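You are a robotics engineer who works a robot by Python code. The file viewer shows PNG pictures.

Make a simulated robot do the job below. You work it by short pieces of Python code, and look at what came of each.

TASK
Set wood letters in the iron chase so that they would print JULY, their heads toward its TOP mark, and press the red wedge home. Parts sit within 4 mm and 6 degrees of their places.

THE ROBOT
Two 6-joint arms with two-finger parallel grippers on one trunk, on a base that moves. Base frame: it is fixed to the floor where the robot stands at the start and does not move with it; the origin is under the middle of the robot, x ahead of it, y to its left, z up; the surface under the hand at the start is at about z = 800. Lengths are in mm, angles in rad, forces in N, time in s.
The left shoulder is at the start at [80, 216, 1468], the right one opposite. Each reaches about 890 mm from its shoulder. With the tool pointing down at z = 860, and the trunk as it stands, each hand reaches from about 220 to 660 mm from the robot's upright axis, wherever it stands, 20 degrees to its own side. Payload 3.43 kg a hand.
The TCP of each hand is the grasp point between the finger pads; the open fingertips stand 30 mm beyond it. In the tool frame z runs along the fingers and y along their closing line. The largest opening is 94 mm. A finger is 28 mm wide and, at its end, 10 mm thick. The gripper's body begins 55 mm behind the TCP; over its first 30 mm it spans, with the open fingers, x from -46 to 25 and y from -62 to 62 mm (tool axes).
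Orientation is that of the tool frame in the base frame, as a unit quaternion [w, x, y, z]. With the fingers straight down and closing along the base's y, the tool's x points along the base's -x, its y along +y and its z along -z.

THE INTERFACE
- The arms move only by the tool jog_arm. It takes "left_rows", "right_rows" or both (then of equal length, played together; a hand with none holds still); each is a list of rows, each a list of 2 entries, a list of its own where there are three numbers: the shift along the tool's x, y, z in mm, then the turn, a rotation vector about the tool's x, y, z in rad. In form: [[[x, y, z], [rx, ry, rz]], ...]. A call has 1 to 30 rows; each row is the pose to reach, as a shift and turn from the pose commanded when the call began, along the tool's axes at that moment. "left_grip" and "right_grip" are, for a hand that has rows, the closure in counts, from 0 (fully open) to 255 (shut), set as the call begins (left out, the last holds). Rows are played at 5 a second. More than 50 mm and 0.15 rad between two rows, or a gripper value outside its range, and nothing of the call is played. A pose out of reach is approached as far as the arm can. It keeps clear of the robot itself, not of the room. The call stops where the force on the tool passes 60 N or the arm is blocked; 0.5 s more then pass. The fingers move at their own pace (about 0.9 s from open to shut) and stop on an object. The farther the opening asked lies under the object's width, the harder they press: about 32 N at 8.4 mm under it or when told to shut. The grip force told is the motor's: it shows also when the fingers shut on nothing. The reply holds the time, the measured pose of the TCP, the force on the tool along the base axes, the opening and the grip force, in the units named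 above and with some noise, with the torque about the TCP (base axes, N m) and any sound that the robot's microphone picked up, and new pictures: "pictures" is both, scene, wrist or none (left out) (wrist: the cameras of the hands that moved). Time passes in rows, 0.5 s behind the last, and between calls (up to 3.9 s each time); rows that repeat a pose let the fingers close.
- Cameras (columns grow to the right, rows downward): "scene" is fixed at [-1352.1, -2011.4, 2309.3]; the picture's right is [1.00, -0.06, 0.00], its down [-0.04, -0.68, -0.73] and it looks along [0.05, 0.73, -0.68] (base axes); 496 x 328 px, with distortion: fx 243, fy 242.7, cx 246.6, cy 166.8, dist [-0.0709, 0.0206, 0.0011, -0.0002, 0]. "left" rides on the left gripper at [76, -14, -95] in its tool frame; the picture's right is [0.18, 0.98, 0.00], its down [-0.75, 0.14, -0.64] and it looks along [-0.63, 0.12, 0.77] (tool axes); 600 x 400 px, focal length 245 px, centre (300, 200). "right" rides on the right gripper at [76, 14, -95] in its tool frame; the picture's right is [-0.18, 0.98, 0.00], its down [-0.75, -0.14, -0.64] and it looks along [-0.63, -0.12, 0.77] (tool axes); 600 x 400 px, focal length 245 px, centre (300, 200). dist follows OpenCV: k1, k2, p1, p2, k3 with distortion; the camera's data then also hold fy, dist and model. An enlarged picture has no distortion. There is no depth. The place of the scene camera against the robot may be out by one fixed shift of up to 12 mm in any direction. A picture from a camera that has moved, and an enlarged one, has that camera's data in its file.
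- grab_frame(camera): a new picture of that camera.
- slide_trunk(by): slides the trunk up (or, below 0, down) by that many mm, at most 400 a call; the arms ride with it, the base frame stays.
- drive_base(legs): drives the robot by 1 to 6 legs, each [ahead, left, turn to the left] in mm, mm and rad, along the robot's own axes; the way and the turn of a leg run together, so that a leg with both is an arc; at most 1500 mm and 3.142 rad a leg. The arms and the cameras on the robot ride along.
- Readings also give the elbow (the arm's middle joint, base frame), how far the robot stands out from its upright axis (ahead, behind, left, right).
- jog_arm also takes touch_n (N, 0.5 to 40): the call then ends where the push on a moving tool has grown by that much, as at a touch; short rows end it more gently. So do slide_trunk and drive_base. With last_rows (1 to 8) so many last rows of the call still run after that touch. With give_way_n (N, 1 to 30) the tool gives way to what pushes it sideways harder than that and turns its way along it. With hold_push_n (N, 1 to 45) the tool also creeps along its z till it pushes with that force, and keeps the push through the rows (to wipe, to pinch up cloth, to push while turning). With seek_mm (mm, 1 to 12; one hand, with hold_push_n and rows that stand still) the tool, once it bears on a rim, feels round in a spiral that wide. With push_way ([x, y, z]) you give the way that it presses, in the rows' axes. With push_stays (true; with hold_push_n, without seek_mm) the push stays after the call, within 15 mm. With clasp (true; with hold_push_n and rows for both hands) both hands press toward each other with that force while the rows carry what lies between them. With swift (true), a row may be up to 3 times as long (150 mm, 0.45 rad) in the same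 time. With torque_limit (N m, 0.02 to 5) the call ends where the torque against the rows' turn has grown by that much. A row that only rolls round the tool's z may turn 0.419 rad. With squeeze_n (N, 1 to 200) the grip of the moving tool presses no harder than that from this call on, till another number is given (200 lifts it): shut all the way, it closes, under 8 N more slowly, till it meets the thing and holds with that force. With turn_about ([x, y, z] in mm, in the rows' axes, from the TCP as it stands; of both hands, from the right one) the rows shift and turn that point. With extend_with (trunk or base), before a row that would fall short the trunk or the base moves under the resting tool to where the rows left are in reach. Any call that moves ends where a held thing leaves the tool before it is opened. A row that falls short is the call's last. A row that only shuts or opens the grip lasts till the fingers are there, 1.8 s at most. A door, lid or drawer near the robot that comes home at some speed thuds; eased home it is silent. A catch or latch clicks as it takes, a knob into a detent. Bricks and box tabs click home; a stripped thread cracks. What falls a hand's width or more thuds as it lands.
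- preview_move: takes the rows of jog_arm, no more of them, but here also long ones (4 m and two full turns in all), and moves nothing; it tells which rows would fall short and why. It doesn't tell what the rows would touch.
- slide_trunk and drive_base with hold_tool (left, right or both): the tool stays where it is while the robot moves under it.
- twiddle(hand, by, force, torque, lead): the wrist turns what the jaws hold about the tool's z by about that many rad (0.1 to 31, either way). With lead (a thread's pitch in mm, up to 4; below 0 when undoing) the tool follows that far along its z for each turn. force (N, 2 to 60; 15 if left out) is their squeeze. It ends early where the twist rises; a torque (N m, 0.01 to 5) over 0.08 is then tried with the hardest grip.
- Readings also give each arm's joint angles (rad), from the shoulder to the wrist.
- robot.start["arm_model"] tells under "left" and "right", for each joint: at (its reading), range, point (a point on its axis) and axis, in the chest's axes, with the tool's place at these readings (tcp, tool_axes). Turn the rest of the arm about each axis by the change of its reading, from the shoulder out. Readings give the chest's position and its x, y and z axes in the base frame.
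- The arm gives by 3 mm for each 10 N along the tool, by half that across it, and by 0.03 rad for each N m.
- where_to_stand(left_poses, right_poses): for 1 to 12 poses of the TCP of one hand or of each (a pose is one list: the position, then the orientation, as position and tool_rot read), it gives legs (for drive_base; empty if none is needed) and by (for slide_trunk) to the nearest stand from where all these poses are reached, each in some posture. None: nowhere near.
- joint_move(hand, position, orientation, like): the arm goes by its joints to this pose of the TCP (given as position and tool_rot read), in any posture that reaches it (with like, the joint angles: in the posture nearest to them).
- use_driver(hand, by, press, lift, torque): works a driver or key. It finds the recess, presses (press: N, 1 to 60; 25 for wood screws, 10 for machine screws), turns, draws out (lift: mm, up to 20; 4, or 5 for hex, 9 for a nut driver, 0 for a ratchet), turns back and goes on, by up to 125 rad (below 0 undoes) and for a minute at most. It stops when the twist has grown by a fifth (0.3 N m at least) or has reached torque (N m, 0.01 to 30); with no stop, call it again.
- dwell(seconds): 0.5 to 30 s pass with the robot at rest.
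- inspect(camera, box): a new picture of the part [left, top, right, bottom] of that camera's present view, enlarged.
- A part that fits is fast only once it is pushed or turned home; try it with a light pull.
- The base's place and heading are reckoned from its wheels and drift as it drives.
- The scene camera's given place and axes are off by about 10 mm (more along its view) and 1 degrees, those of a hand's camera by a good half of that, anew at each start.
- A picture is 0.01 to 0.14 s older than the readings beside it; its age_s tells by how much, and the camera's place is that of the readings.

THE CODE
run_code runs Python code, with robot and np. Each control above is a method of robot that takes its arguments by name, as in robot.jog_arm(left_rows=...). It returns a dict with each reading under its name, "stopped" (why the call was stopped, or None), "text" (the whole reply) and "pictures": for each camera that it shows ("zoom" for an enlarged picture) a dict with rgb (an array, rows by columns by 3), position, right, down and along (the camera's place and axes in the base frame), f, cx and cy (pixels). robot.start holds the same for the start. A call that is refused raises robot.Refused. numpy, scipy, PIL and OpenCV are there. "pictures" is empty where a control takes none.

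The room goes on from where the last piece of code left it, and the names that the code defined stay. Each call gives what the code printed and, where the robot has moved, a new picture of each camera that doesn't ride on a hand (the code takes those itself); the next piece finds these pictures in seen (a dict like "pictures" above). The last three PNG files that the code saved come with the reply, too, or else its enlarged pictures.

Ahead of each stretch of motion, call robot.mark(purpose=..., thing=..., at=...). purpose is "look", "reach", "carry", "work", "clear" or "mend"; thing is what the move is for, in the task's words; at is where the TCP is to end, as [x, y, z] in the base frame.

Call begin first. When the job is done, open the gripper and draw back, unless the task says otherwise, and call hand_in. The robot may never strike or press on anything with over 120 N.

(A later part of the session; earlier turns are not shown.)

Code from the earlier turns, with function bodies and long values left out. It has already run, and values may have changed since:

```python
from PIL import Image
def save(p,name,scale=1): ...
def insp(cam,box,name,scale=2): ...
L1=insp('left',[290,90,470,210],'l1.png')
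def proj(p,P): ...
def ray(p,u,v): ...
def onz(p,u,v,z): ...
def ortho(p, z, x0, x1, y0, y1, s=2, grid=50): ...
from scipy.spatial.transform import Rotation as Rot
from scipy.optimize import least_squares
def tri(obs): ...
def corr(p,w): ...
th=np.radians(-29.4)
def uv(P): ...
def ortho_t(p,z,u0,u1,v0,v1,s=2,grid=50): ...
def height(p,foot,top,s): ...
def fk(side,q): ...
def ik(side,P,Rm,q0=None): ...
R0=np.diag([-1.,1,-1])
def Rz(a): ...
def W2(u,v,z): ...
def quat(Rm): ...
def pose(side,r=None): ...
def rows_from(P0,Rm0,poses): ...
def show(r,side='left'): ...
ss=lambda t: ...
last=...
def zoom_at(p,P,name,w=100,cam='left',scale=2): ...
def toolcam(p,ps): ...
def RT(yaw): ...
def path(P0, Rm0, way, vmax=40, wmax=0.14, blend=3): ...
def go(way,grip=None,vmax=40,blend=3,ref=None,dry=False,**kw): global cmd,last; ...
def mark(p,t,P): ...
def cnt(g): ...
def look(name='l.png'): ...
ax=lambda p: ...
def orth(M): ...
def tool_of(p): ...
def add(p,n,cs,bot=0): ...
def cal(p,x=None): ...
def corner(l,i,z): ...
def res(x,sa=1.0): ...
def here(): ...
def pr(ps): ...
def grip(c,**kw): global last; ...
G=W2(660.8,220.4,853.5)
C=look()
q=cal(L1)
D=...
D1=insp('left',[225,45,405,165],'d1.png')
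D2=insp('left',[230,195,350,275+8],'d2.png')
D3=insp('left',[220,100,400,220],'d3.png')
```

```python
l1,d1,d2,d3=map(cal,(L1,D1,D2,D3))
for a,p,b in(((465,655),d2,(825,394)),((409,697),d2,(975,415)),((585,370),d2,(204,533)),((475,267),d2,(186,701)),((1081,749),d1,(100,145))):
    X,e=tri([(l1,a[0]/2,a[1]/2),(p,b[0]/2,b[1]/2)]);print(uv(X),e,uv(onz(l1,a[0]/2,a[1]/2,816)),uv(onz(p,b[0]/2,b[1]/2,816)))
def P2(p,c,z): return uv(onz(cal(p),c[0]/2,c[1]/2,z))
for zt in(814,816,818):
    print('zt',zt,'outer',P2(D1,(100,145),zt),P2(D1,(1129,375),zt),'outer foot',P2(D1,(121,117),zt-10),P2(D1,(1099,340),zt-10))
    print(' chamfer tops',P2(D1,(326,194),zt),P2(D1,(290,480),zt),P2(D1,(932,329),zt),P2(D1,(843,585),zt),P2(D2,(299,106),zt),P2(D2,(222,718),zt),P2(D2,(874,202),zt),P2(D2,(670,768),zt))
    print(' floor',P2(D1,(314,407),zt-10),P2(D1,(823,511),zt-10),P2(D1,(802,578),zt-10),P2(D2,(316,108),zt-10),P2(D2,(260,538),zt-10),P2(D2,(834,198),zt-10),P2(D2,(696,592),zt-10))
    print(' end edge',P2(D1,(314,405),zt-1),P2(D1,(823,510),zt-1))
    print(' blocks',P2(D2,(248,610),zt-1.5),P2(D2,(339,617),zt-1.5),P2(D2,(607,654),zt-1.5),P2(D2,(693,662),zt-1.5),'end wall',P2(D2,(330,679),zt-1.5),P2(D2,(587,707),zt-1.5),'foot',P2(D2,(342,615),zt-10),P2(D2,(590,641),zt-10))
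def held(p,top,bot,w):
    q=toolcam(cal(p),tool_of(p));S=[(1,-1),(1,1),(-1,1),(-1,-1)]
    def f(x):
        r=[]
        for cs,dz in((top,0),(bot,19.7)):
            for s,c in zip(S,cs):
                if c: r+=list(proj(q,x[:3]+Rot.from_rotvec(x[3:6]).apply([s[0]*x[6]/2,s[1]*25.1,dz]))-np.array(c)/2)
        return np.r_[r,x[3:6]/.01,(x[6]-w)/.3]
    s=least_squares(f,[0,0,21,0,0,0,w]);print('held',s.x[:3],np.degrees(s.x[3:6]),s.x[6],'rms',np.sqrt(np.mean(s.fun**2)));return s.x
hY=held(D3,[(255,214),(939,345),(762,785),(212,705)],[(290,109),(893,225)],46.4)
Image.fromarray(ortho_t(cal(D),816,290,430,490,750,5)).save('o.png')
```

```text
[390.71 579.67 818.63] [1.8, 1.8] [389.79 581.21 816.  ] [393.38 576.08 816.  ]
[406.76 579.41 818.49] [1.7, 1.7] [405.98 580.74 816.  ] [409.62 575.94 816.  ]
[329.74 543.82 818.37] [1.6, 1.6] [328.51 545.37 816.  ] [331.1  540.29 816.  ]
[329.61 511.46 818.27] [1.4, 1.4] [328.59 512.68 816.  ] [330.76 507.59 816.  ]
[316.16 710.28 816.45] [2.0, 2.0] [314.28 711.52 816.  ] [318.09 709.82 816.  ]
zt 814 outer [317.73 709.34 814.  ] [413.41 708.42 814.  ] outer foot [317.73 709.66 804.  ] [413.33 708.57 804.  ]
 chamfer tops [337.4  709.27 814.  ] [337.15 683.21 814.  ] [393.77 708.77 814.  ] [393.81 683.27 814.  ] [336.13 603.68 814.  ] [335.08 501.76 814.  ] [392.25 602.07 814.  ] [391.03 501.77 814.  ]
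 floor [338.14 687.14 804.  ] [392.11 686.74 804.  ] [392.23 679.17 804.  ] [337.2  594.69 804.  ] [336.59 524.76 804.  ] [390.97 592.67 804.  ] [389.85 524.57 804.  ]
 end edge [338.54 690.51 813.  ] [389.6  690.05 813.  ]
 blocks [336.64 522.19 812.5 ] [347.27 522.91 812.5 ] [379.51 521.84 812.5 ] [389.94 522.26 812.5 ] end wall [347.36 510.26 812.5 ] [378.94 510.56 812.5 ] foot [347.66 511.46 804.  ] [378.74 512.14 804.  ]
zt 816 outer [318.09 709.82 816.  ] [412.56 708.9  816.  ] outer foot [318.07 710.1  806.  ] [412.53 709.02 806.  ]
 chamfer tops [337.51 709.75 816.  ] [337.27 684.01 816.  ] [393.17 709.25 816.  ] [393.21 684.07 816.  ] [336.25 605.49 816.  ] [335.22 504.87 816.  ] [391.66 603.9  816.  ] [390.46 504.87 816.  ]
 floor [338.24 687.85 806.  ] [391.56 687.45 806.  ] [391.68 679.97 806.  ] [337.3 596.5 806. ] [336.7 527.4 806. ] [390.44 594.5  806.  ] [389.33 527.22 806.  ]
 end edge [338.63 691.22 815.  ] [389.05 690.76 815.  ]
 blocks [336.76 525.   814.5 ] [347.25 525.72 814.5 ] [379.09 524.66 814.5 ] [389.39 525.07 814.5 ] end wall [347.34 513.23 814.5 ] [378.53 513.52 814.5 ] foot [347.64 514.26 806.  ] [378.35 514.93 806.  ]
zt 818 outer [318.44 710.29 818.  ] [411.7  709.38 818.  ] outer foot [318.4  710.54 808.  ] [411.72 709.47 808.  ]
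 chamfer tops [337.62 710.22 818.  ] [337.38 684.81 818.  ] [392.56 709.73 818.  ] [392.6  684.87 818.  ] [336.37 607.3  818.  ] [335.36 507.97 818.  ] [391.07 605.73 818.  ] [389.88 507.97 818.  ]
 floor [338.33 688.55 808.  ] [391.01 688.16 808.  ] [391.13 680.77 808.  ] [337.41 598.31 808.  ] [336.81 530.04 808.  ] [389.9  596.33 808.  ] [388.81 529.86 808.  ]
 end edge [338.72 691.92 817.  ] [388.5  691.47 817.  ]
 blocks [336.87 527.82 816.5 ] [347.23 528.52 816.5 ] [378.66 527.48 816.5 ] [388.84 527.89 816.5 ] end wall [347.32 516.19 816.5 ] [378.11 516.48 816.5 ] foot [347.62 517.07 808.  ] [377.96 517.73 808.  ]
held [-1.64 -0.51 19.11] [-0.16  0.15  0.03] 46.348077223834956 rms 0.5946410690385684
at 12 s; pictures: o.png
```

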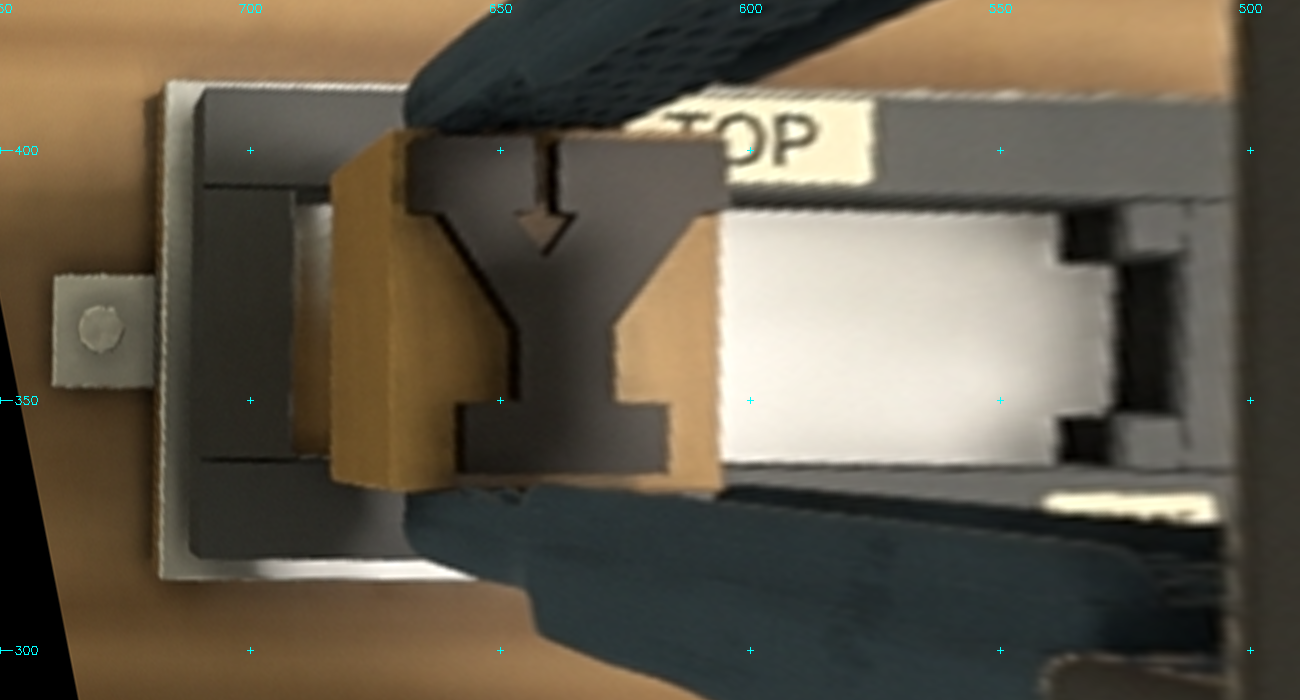

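```python
CY=-90.65
def uc(v): return 364.65+(v-670)*0.0128
mark('carry','wood letter Y',W2(365.1,669.8,847))
go([(W2(365.1,667.8,868),RT(CY),12),(W2(365.1,667.8,860),RT(CY),10)],ref=here(),blend=2)
E=look();pr(tool_of(E))
E1=insp('left',[210,60,420,200],'e1.png')
```

```text
t 13.6 stop None | uvz [363.25 664.15 859.5 ] yaw,tilts [-90.34  -0.06   0.1 ] F [ 0.23  0.82 -1.1 ] T [-0.02 -0.01 -0.01] gap 49.7 32.2 chest [97.9, 13.0, 1467.5] 
tool [364.2  663.99 858.33] [-90.36  -0.04   0.13]
at 14 s; pictures: scene, l.png, e1.png
```

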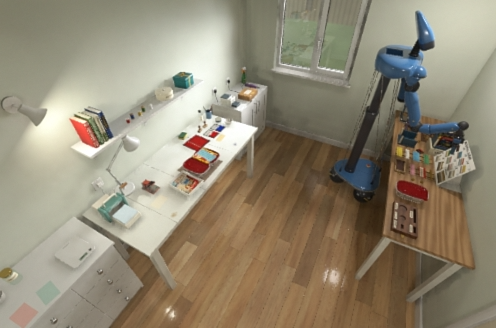

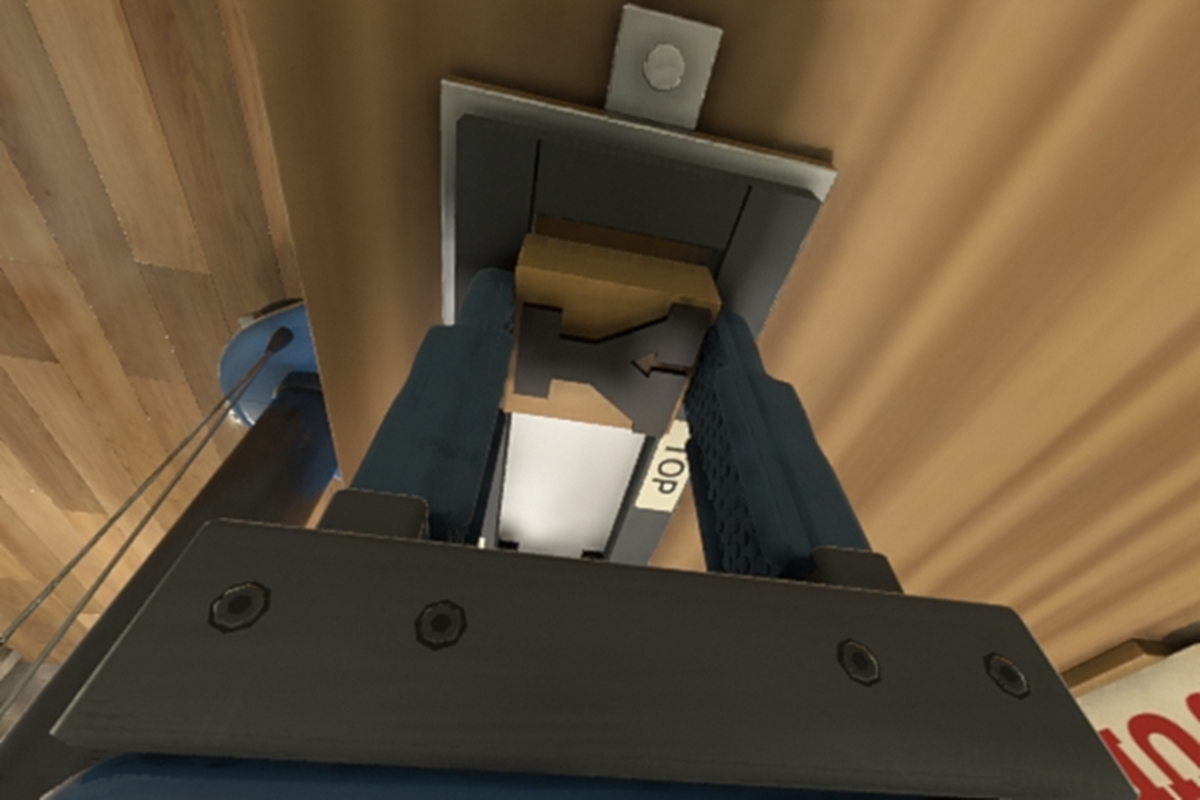

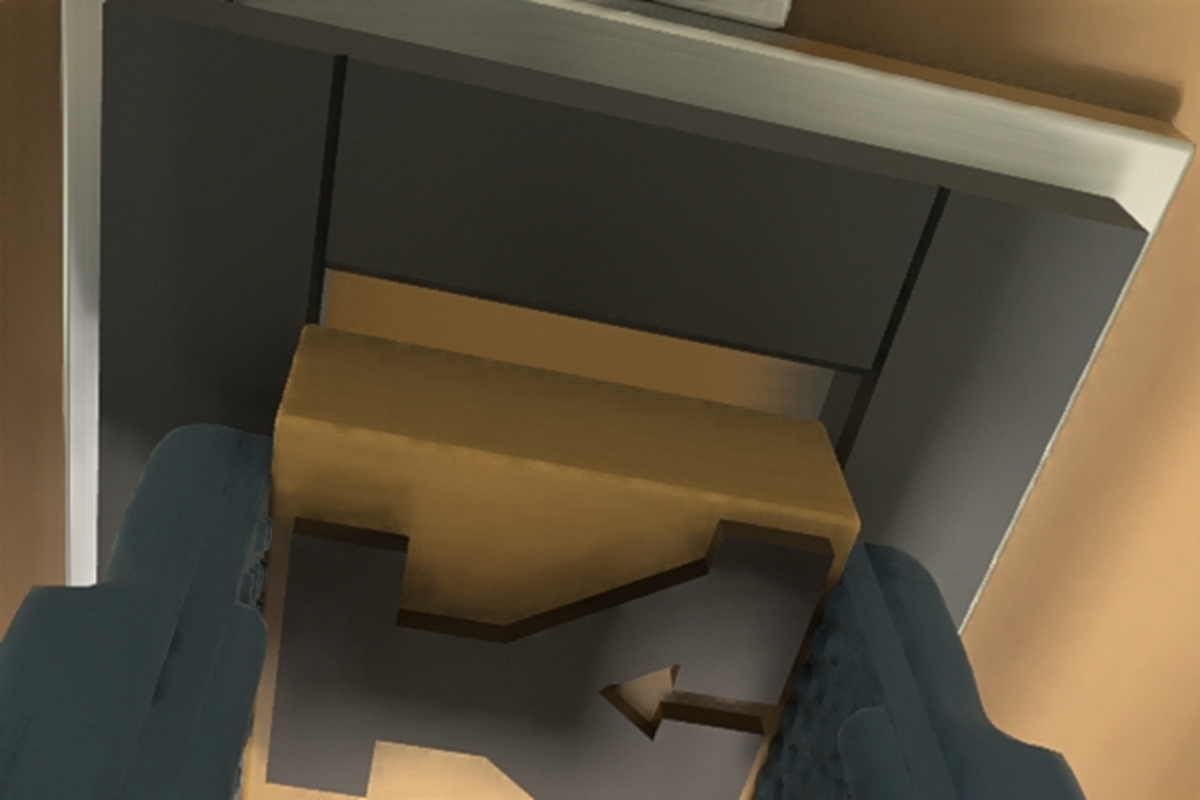

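```python
e1=cal(E1)
for a,b in(((326,194),(334,55)),((932,329),(951,189)),((1129,375),(1147,232))):
    X,e=tri([(d1,a[0]/2,a[1]/2),(e1,b[0]/2,b[1]/2)]);print(uv(X),e)
for zt in(817,818,819):
    print(zt,[P2(E1,c,zt)[:2] for c in((334,55),(307,322),(951,189),(845,467))],P2(E1,(328,269),zt-1),P2(E1,(868,375),zt-1),'floor',P2(E1,(329,280),zt-10),P2(E1,(825,400),zt-10))
P,Rm=tool_of(E1)
print([uv(P+Rm@(hY[:3]+[sx*23.2,sy*25.1,19.7])) for sx,sy in((1,-1),(1,1),(-1,1),(-1,-1))])
```

```text
[332.8  689.68 733.52] [0.6, 0.6]
[390.98 710.2  824.27] [1.0, 1.0]
[412.54 708.14 816.66] [0.9, 0.9]
817 [array([338.87, 707.97]), array([338.78, 684.85]), array([393.82, 707.51]), array([393.55, 680.18])] [340.15 689.79 816.  ] [392.84 689.44 816.  ] floor [339.77 685.47 807.  ] [392.35 682.7  807.  ]
818 [array([338.95, 708.2 ]), array([338.86, 685.25]), array([393.48, 707.74]), array([393.21, 680.62])] [340.21 690.15 817.  ] [392.5 689.8 817. ] floor [339.83 685.84 808.  ] [392.04 683.09 808.  ]
819 [array([339.03, 708.43]), array([338.93, 685.66]), array([393.13, 707.97]), array([392.86, 681.06])] [340.28 690.52 818.  ] [392.17 690.17 818.  ] floor [339.9  686.21 809.  ] [391.73 683.48 809.  ]
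[array([338.76, 685.8 , 819.55]), array([388.95, 685.49, 819.59]), array([388.66, 639.09, 819.48]), array([338.46, 639.41, 819.44])]
at 14 s; pictures: none, as the robot has not moved
```

```python
h=here();b=uv(h[0])
def rel(du,dv,z): return W2(b[0]+du,b[1]+dv,z)
go([(rel(2.3,1.2,858),RT(CY),3),(rel(2.3,1.5,849.5),RT(CY),4),(rel(2.3,4.0,847.3),RT(CY),3)],ref=h,blend=1,touch_n=5)
E=look();pr(tool_of(E))
E2=insp('left',[210,60,420,200],'e1.png')
```

```text
t 15.2 stop stopped in row 5 (left hand): the force on the tool changed by as much as was asked; the commanded pose now lies on the row's line, as far along as the tool got | uvz [366.06 665.28 850.9 ] yaw,tilts [-90.85   0.06  -0.1 ] F [-1.55  0.51 -0.5 ] T [-0.03  0.05  0.06] gap 49.7 32.6 chest [97.7, 13.1, 1467.5] 
tool [365.91 665.8  850.96] [-90.84   0.1   -0.13]
at 15 s; pictures: scene, l.png, e1.png
```

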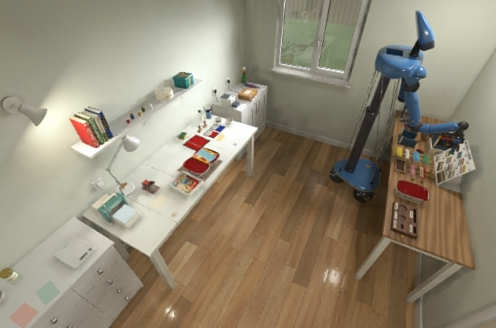

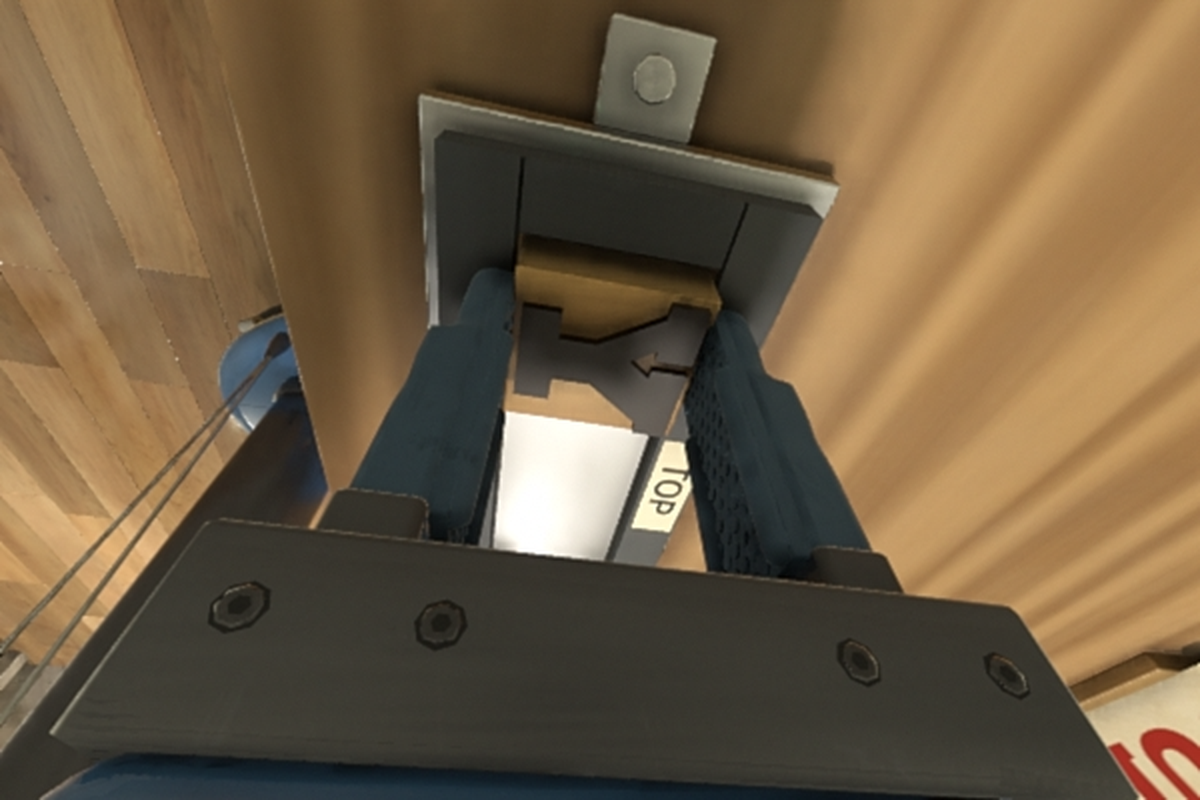

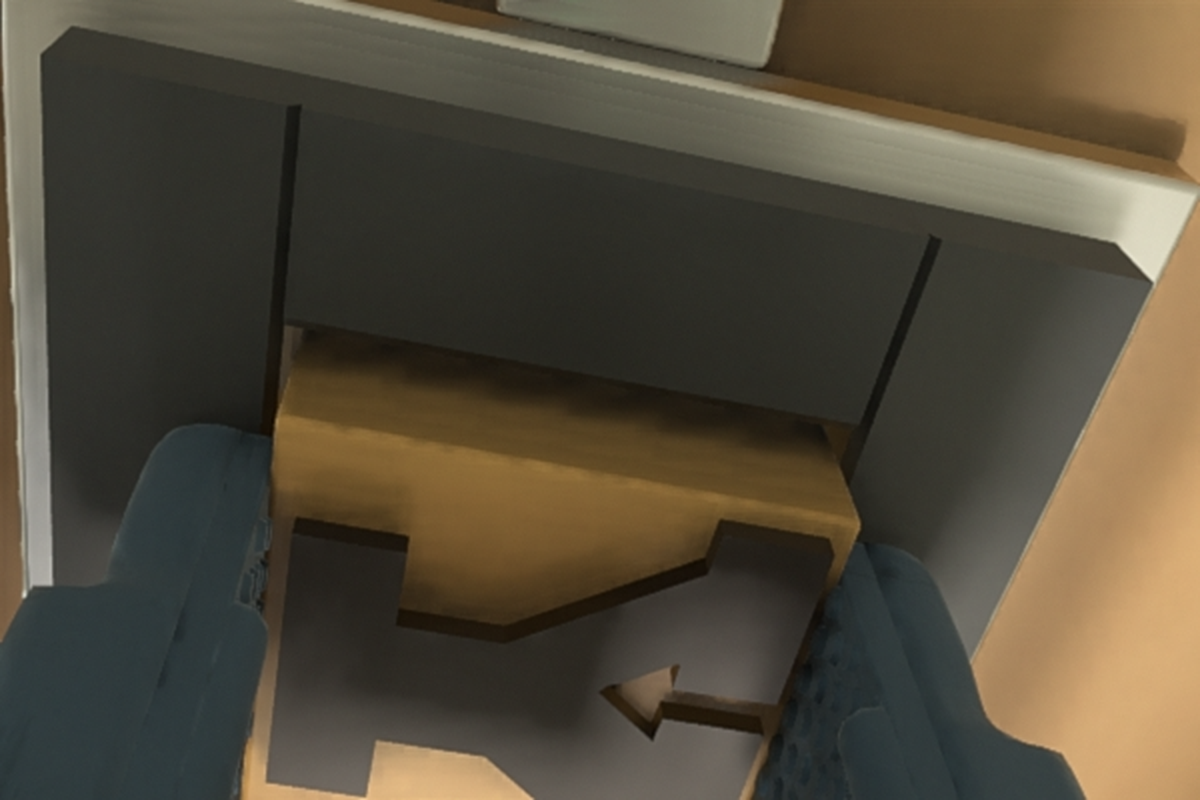

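```python
print(last['text'])
for zt in(818,819,820,821,822):
    a,b_=P2(L1,(492,165),zt),P2(L1,(145,500),zt);c,d=P2(D1,(100,145),zt),P2(D1,(1129,375),zt);e,f=P2(E2,(41,55),zt),P2(E2,(1153,283),zt)
    print(zt,np.linalg.norm(a-b_),np.linalg.norm(c-d),np.linalg.norm(e-f),(e+f)/2,[P2(E2,c,zt)[:2] for c in((288,103),(942,238))],P2(E2,(285,323),zt-1),P2(E2,(857,426),zt-1))
P,Rm=tool_of(E2)
print([uv(P+Rm@(hY[:3]+[sx*23.2,sy*25.1,19.7])) for sx,sy in((1,-1),(1,1),(-1,1),(-1,-1))])
T=onz(cal(E2),1153/2,283/2,819);print([(h,(proj(cal(E2),T-[0,0,h])*2).round(0).tolist()) for h in(8,9,10,11)],(1115,242))
```

```text
clock: 15.2
left_position: [645.5, 399.9, 850.9]
left_tool_rot: [0.0, 0.867, 0.498, -0.001]
left_wrist_force: [-1.1, 1.2, -0.5]
left_wrist_torque: [0.0, 0.06, 0.06]
left_finger_gap: 49.7
left_grasp_force: 32.6
left_joint angles: [1.079, 0.269, 0.0, 1.189, 0.0, -1.459, -2.669]
left_elbow: [382.4, 236.2, 1126.4]
right_position: [407.1, -575.5, 1093.2]
right_tool_rot: [0.086, 0.376, 0.922, -0.037]
right_wrist_force: [-0.7, 0.2, -0.6]
right_wrist_torque: [0.02, 0.02, 0.0]
right_finger_gap: 93.7
right_grasp_force: 0.1
right_joint angles: [0.297, 0.403, 0.0, 1.758, 0.002, -1.972, -0.03]
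right_elbow: [184.5, -342.1, 1147.4]
left joints allow a turn about the tool's z of: [0.349, -5.585]
trunk travel left (down, up): [-799.0, 41.0]
robot x, y, heading: [97.8, 12.6, -0.506]
stands out: [595.0, 404.0, 711.0, 425.0]
chest position: [97.7, 13.1, 1467.5]
chest axes: [[0.8735, -0.4869, -0.0001], [0.4869, 0.8735, -0.0001], [0.0001, 0.0001, 1.0]]
stopped in row 5 (left hand): the force on the tool changed by as much as was asked; the commanded pose now lies on the row's line, as far along as the tool got
818 91.87732556141695 93.26358498483854 93.99639368175426 [365.9  707.18 818.  ] [array([338.25, 707.65]), array([393.58, 707.04])] [339.26 689.27 817.  ] [392.49 689.1  817.  ]
819 91.55998608098515 92.65764650794773 93.22423529245918 [365.78 707.44 819.  ] [array([338.36, 707.91]), array([393.23, 707.3 ])] [339.36 689.68 818.  ] [392.16 689.51 818.  ]
820 91.24264660055336 92.05170803105693 92.452076903164 [365.66 707.71 820.  ] [array([338.47, 708.17]), array([392.89, 707.57])] [339.46 690.09 819.  ] [391.82 689.93 819.  ]
821 90.92530712012154 91.44576955416636 91.67991851386881 [365.54 707.98 821.  ] [array([338.57, 708.44]), array([392.54, 707.84])] [339.55 690.5  820.  ] [391.49 690.34 820.  ]
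822 90.60796763968992 90.83983107727548 90.90776012457364 [365.42 708.25 822.  ] [array([338.68, 708.7 ]), array([392.19, 708.11])] [339.65 690.92 821.  ] [391.15 690.75 821.  ]
[array([340.55, 687.65, 812.13]), array([390.75, 686.91, 812.05]), array([390.07, 640.52, 812.16]), array([339.87, 641.26, 812.24])]
[(8, [1122.0, 251.0]), (9, [1119.0, 247.0]), (10, [1115.0, 244.0]), (11, [1112.0, 240.0])] (1115, 242)
at 15 s; pictures: none, as the robot has not moved
```

```python
h=here();b=uv(h[0])
mark('carry','wood letter Y',rel(0,3.5,b[2]+.3))
go([(rel(0,3.5,b[2]+.3),RT(CY),1.5)],ref=h,blend=1,touch_n=5)
E=look();pr(tool_of(E))
E3=insp('left',[210,60,420,200],'e1.png')
```

```text
t 16.2 stop None | uvz [364.87 668.4  851.3 ] yaw,tilts [-90.85   0.06  -0.1 ] F [ 0.59 -0.24  0.1 ] T [-0.05 -0.02 -0.02] gap 49.7 31.4 chest [97.6, 12.8, 1467.5] 
tool [365.58 667.61 851.08] [-90.94   0.11  -0.08]
at 16 s; pictures: scene, l.png, e1.png
```

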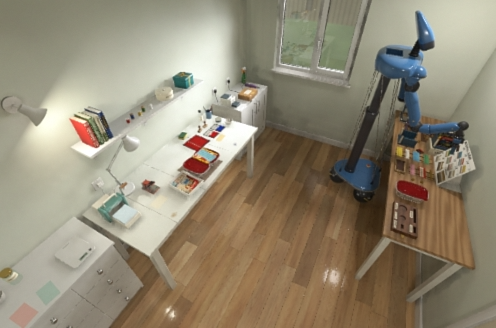

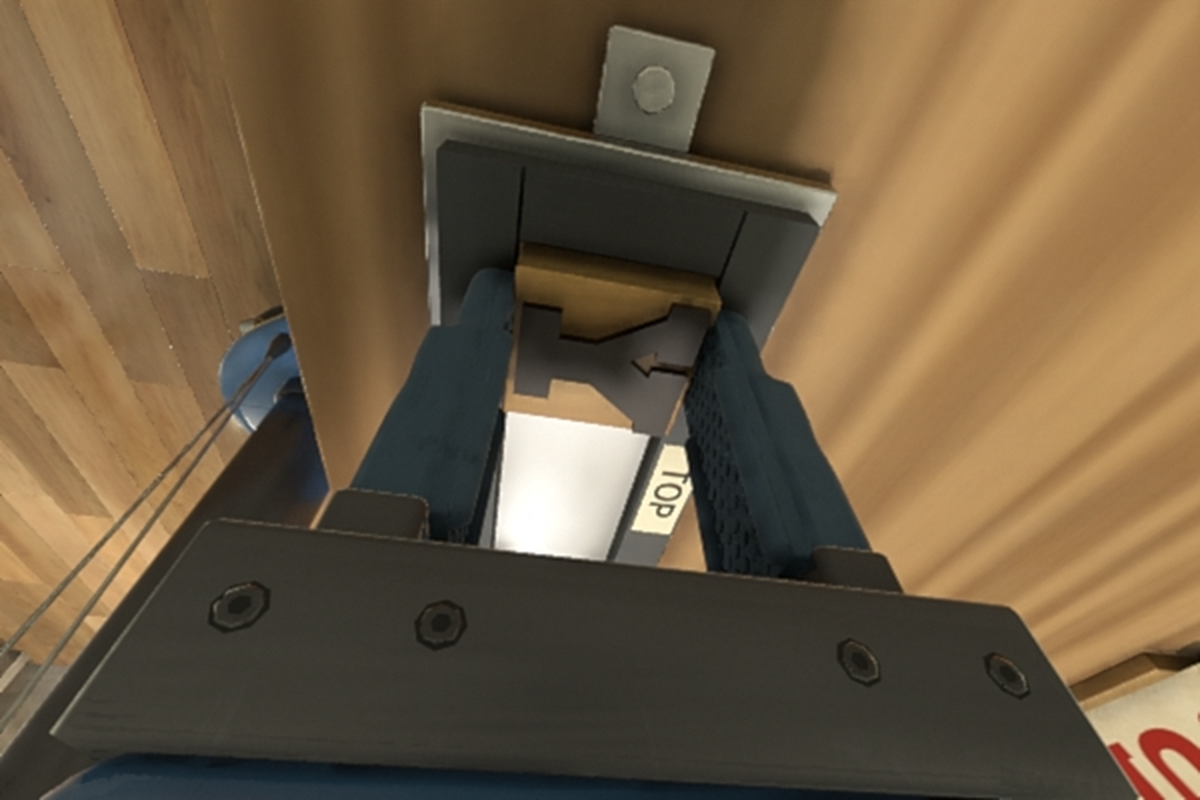

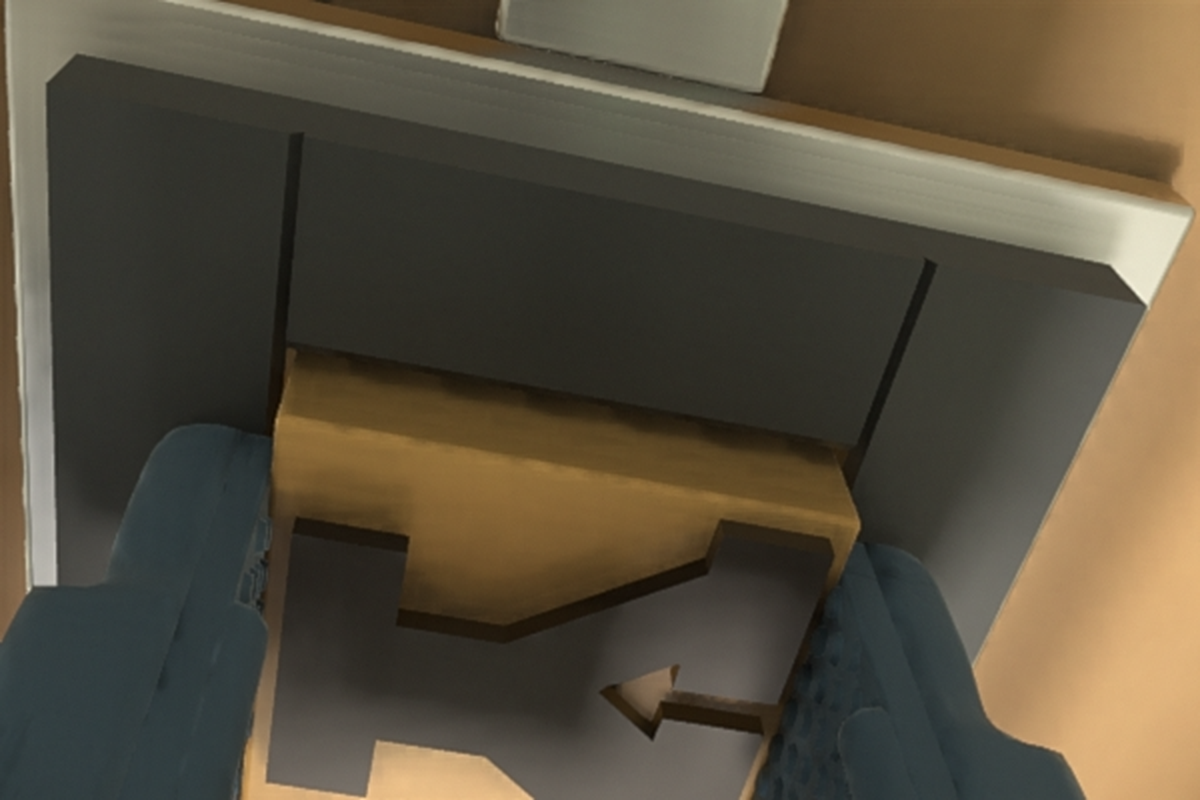

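```python
def avg():
    a=here();b=pose('left');return (a[0]+b[0])/2,orth(a[1]+b[1])
h=avg();b=uv(h[0])
mark('clear','wood letter Y',rel(0,0,890))
grip(cnt(62))
mark('reach','wood letter L',W2(580.4,240.4,856))
go([(rel(0,0,893),RT(CY),22),(W2(565,530,910),RT(-83)),(W2(580,275,905),RT(-74)),(W2(580.4,240.4,885),RT(-73),20)],vmax=46,ref=h)
G0=look();pr(tool_of(G0))
G1=insp('left',[210,60,420,200],'e1.png')
```

```text
t 17.0 stop None | uvz [365.13 668.54 851.  ] yaw,tilts [-90.85   0.06  -0.1 ] F [-0.16 -0.32  0.  ] T [ 0.05 -0.04  0.02] gap 61.6 0.0 chest [97.9, 12.9, 1467.4] 
t 21.1 stop None | uvz [583.07 242.46 884.4 ] yaw,tilts [-72.78   0.11   0.04] F [ 0.45  0.02 -0.3 ] T [0.02 0.02 0.02] gap 61.6 0.1 chest [97.8, 12.7, 1467.5] 
tool [583.07 241.55 884.66] [-72.67   0.09   0.24]
at 21 s; pictures: scene, l.png, e1.png
```

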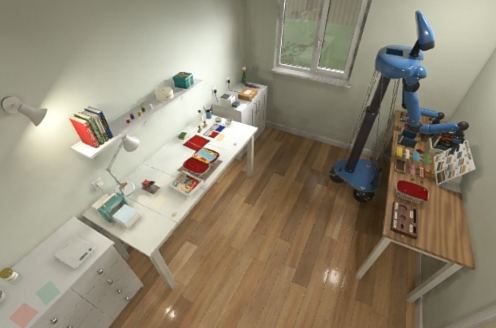

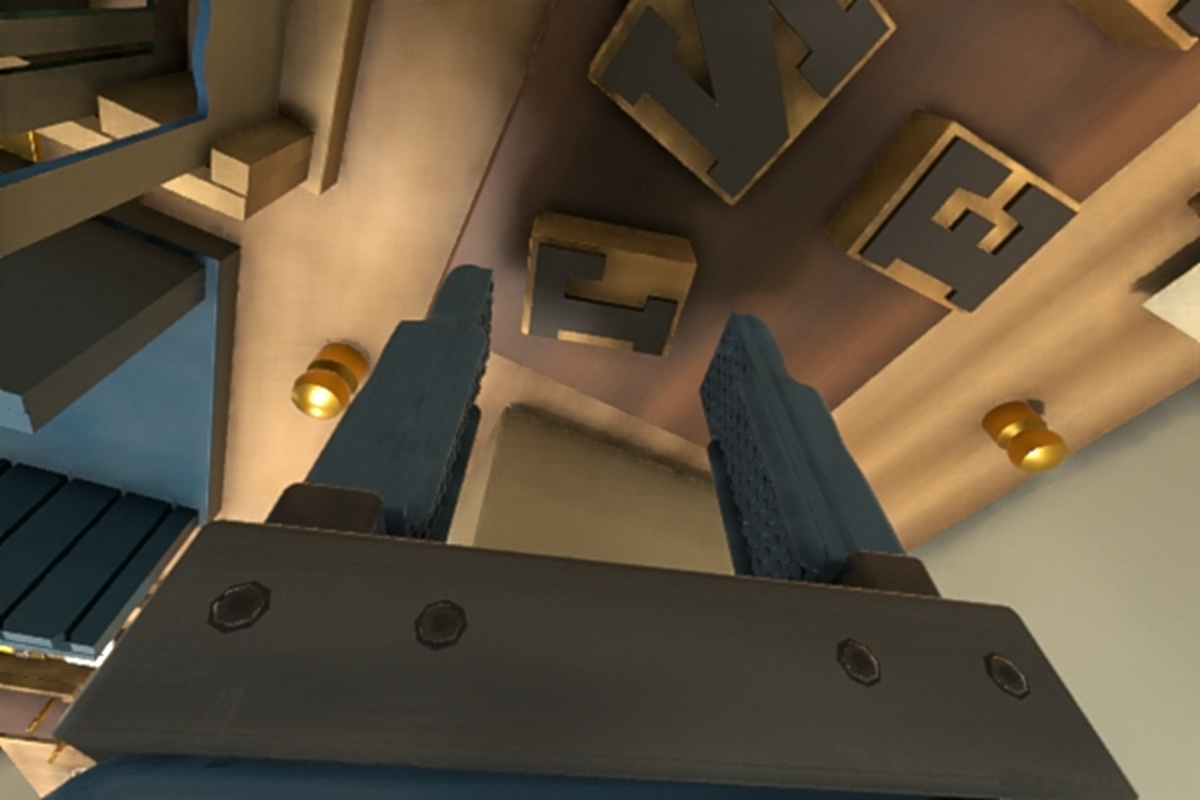

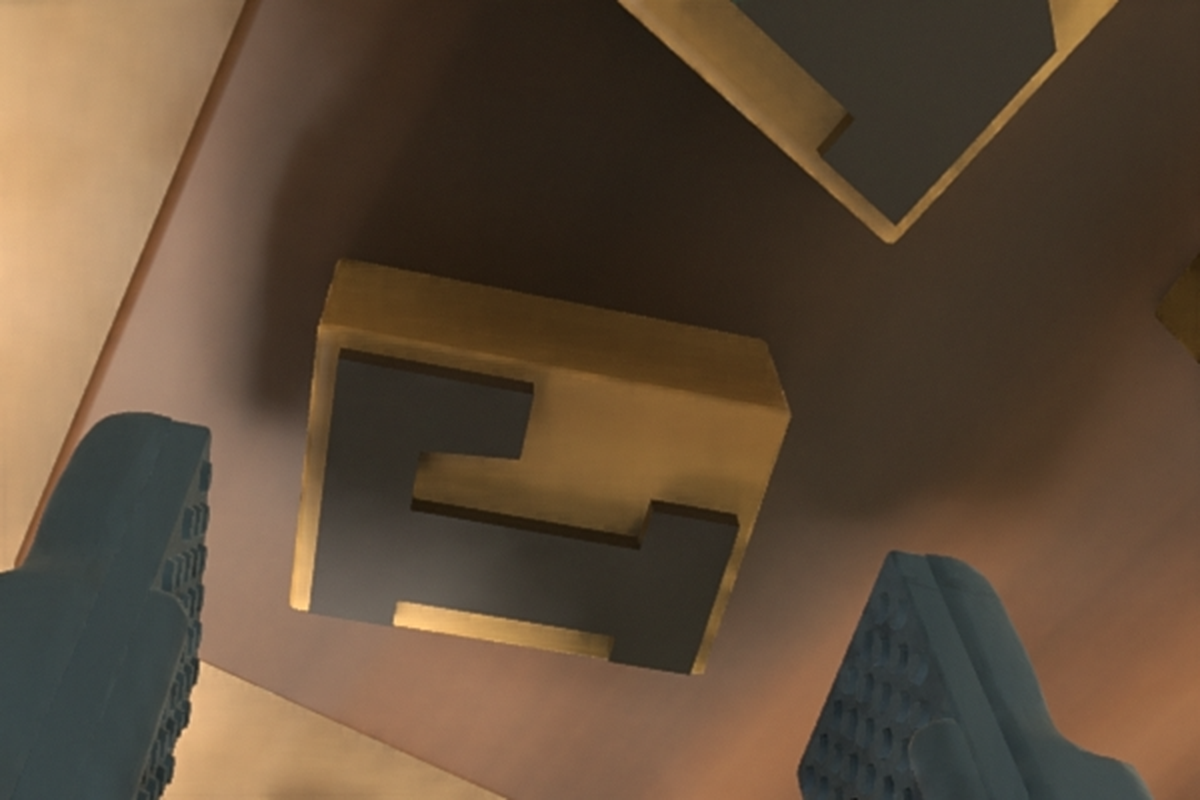

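```python
def pick(p,x,name,dx=0,dy=0):
    P,Rm=tool_of(p);yaw=Rot.from_matrix(Rz(-th)@Rm@Rot.from_rotvec([0,0,x[5]]).as_matrix()@R0.T).as_euler('zyx',degrees=True)[0]
    T=P+Rm@(x[:3]+[dx,dy,0])+[0,0,21.8];print('target',uv(T),yaw)
    mark('reach',name,T)
    return go([(np.r_[T[:2],T[2]+17],RT(yaw),12),(T,RT(yaw),10)],ref=(P,Rm),blend=2)
x=held(G1,[(318,323),(793,413),(705,675),(289,608)],[(339,257),(766,339)],34.6)
ok=pick(G1,x,'wood letter L')
if ok:
    grip(255)
    G2=insp('left',[210,60,420,200],'e1.png')
    if 48<last['left_finger_gap']<52:
        h=avg();b=uv(h[0])
        mark('carry','wood letter L',W2(uc(627)+.5,627,854))
        go([(rel(0,0,897),RT(-73),22),(W2(565,505,908),RT(-83)),(W2(385,600,900),RT(CY)),(W2(uc(610)+.5,608,884),RT(CY),20),(W2(uc(610)+.5,610,869),RT(CY),10)],vmax=46,ref=h)
        H=look();pr(tool_of(H))
        H1=insp('left',[210,60,450,220],'h1.png')
```

```text
held [-0.47  0.05 51.36] [ 0.01  0.03 -0.25] 34.44531417797729 rms 0.3800395143859143
target [583.18 241.33 855.09] -72.4146176387111
t 22.3 stop None | uvz [581.71 241.   855.7 ] yaw,tilts [-72.78   0.06  -0.47] F [ 0.81 -0.   -0.7 ] T [ 0.03 -0.02  0.  ] gap 61.6 0.1 chest [97.8, 12.7, 1467.5] 
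t 23.4 stop None | uvz [582.09 241.33 856.  ] yaw,tilts [-72.62   0.02  -0.36] F [-0.74 -0.53  0.5 ] T [0.01 0.   0.02] gap 49.4 32.3 chest [97.6, 12.8, 1467.5] 
t 27.3 stop None | uvz [364.22 609.26 866.  ] yaw,tilts [-90.34  -0.24  -0.27] F [-0.44 -1.05  0.  ] T [ 0.05 -0.01 -0.04] gap 49.4 31.5 chest [97.8, 12.9, 1467.5] 
tool [364.23 608.35 866.11] [-90.34  -0.18  -0.12]
at 27 s; pictures: scene, e1.png, l.png, h1.png
```

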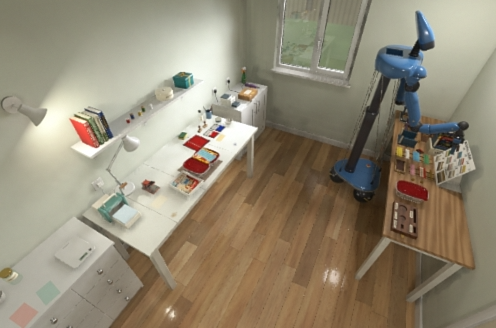

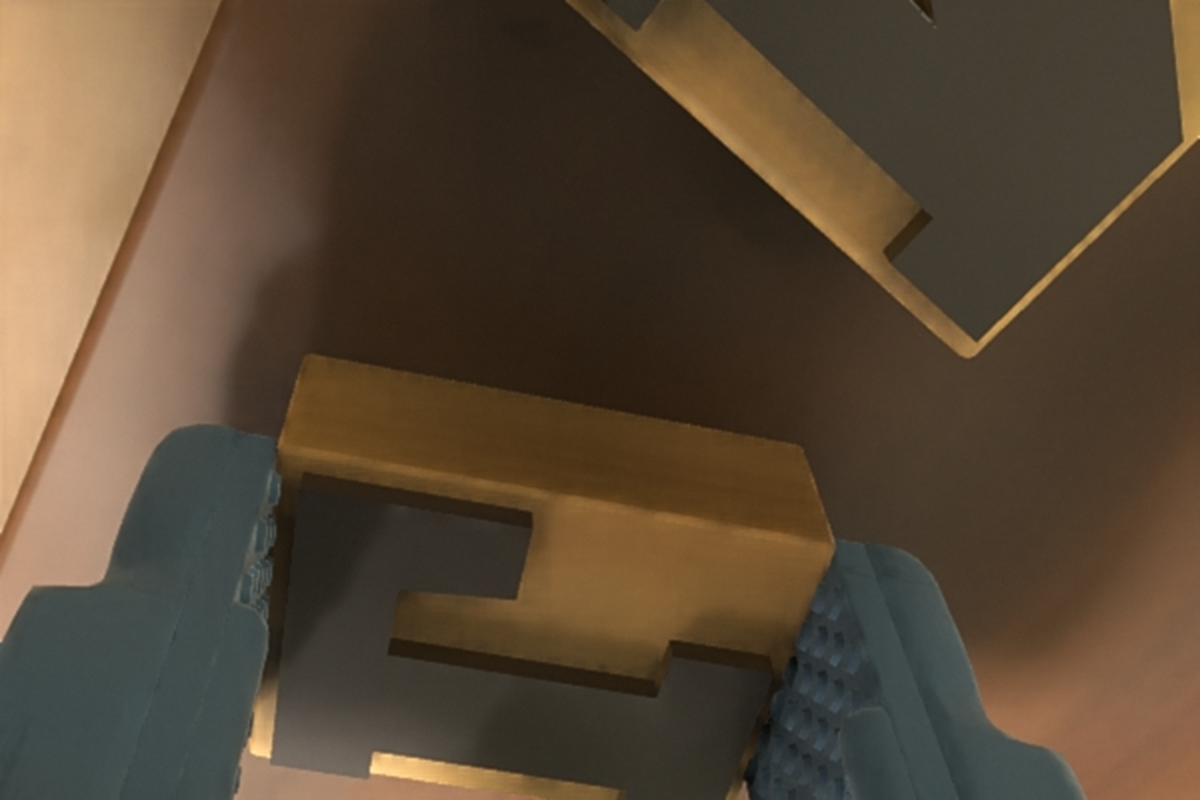

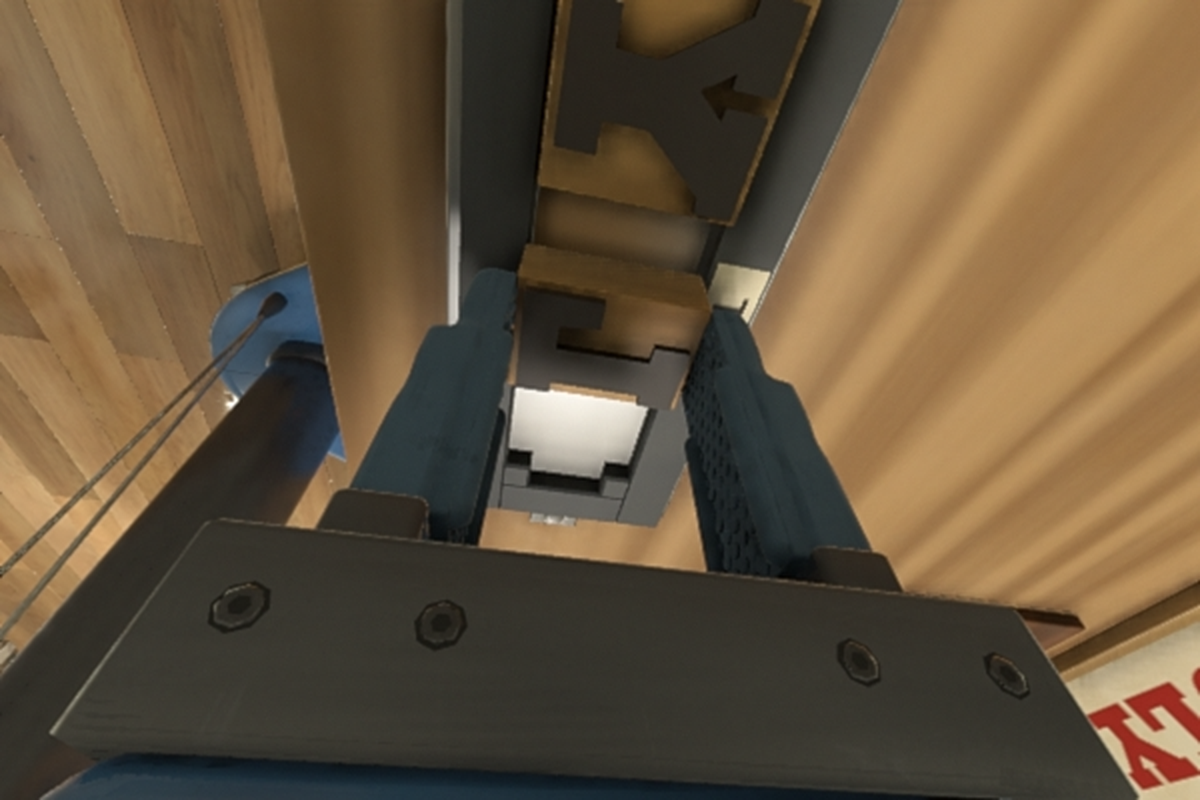

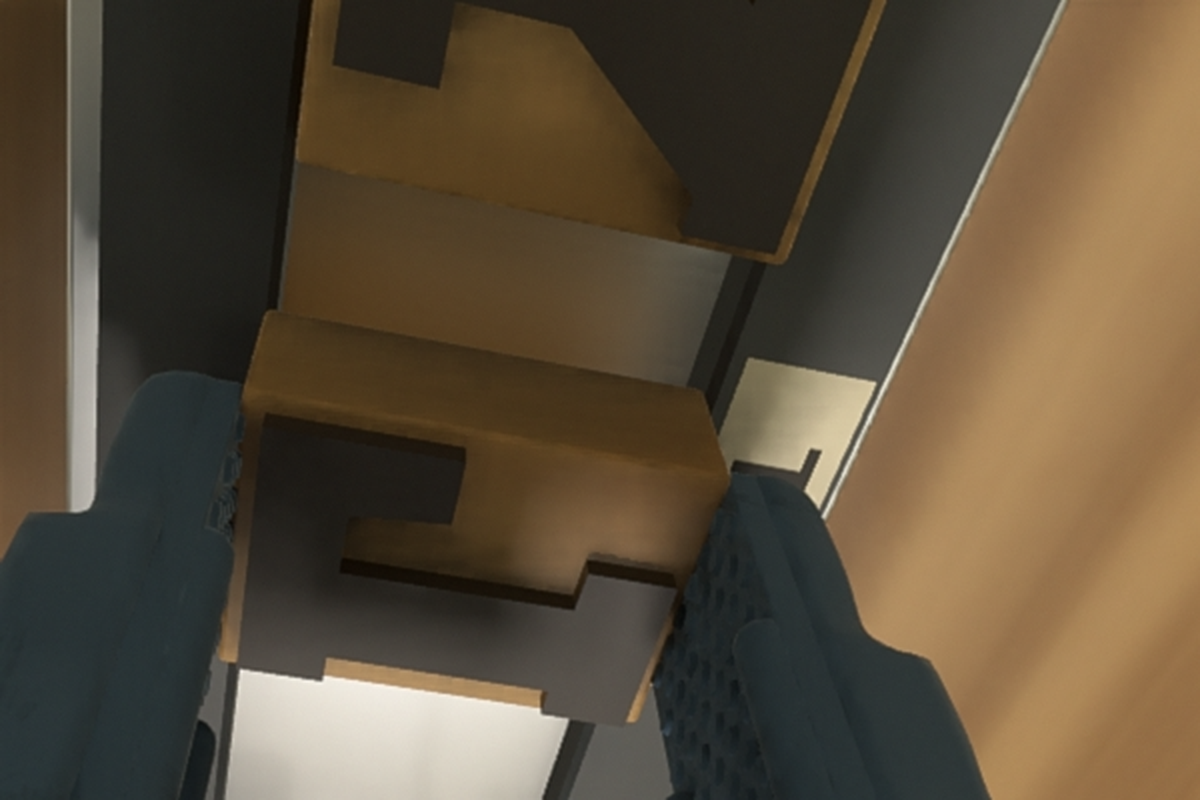

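```python
H2=insp('left',[235,195,340,265],'h2.png')
hL=held(H1,[(243,394),(731,476),(637,724),(218,659)],[(268,308),(702,391)],34.5)
def inhand(p,x):
    P,Rm=tool_of(p);c=np.array([uv(P+Rm@(x[:3]+[sx*x[6]/2,sy*25.1,19.8])) for sx,sy in((1,-1),(1,1),(-1,1),(-1,-1))]);print('block foot',c.round(1).tolist(),'mid',c.mean(0));return c
cL=inhand(H1,hL)
def rails(p,near,far,onear,ofar):
    for zt in(820,821,822,823):
        a,b_,c,d=[P2(p,k,zt) for k in(near,far,onear,ofar)];print(zt,'chamfer',a[:2],b_[:2],'mid %.2f w %.2f | outer mid %.2f w %.2f'%((a[0]+b_[0])/2,b_[0]-a[0],(c[0]+d[0])/2,d[0]-c[0]))
rails(H1,(269,300),(722,400),(97,280),(862,420))
print('Y',P2(H1,(295,161),832),P2(H1,(786,266),832))
```

```text
held [-0.34 -0.41 23.03] [-0.06  0.42 -0.2 ] 34.37761720455207 rms 0.6131189444027297
block foot [[339.0, 625.3, 823.2], [389.2, 625.0, 823.3], [389.0, 590.6, 823.4], [338.8, 590.9, 823.2]] mid [363.96 607.92 823.27]
820 chamfer [338.78 625.06] [392.92 622.93] mid 365.85 w 54.13 | outer mid 365.04 w 90.60
821 chamfer [338.86 625.48] [392.59 623.37] mid 365.72 w 53.73 | outer mid 364.92 w 89.92
822 chamfer [338.93 625.9 ] [392.26 623.81] mid 365.59 w 53.33 | outer mid 364.80 w 89.25
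823 chamfer [339.   626.33] [391.93 624.24] mid 365.47 w 52.93 | outer mid 364.67 w 88.58
Y [340.82 644.21 832.  ] [390.52 643.39 832.  ]
at 27 s; pictures: h2.png
```

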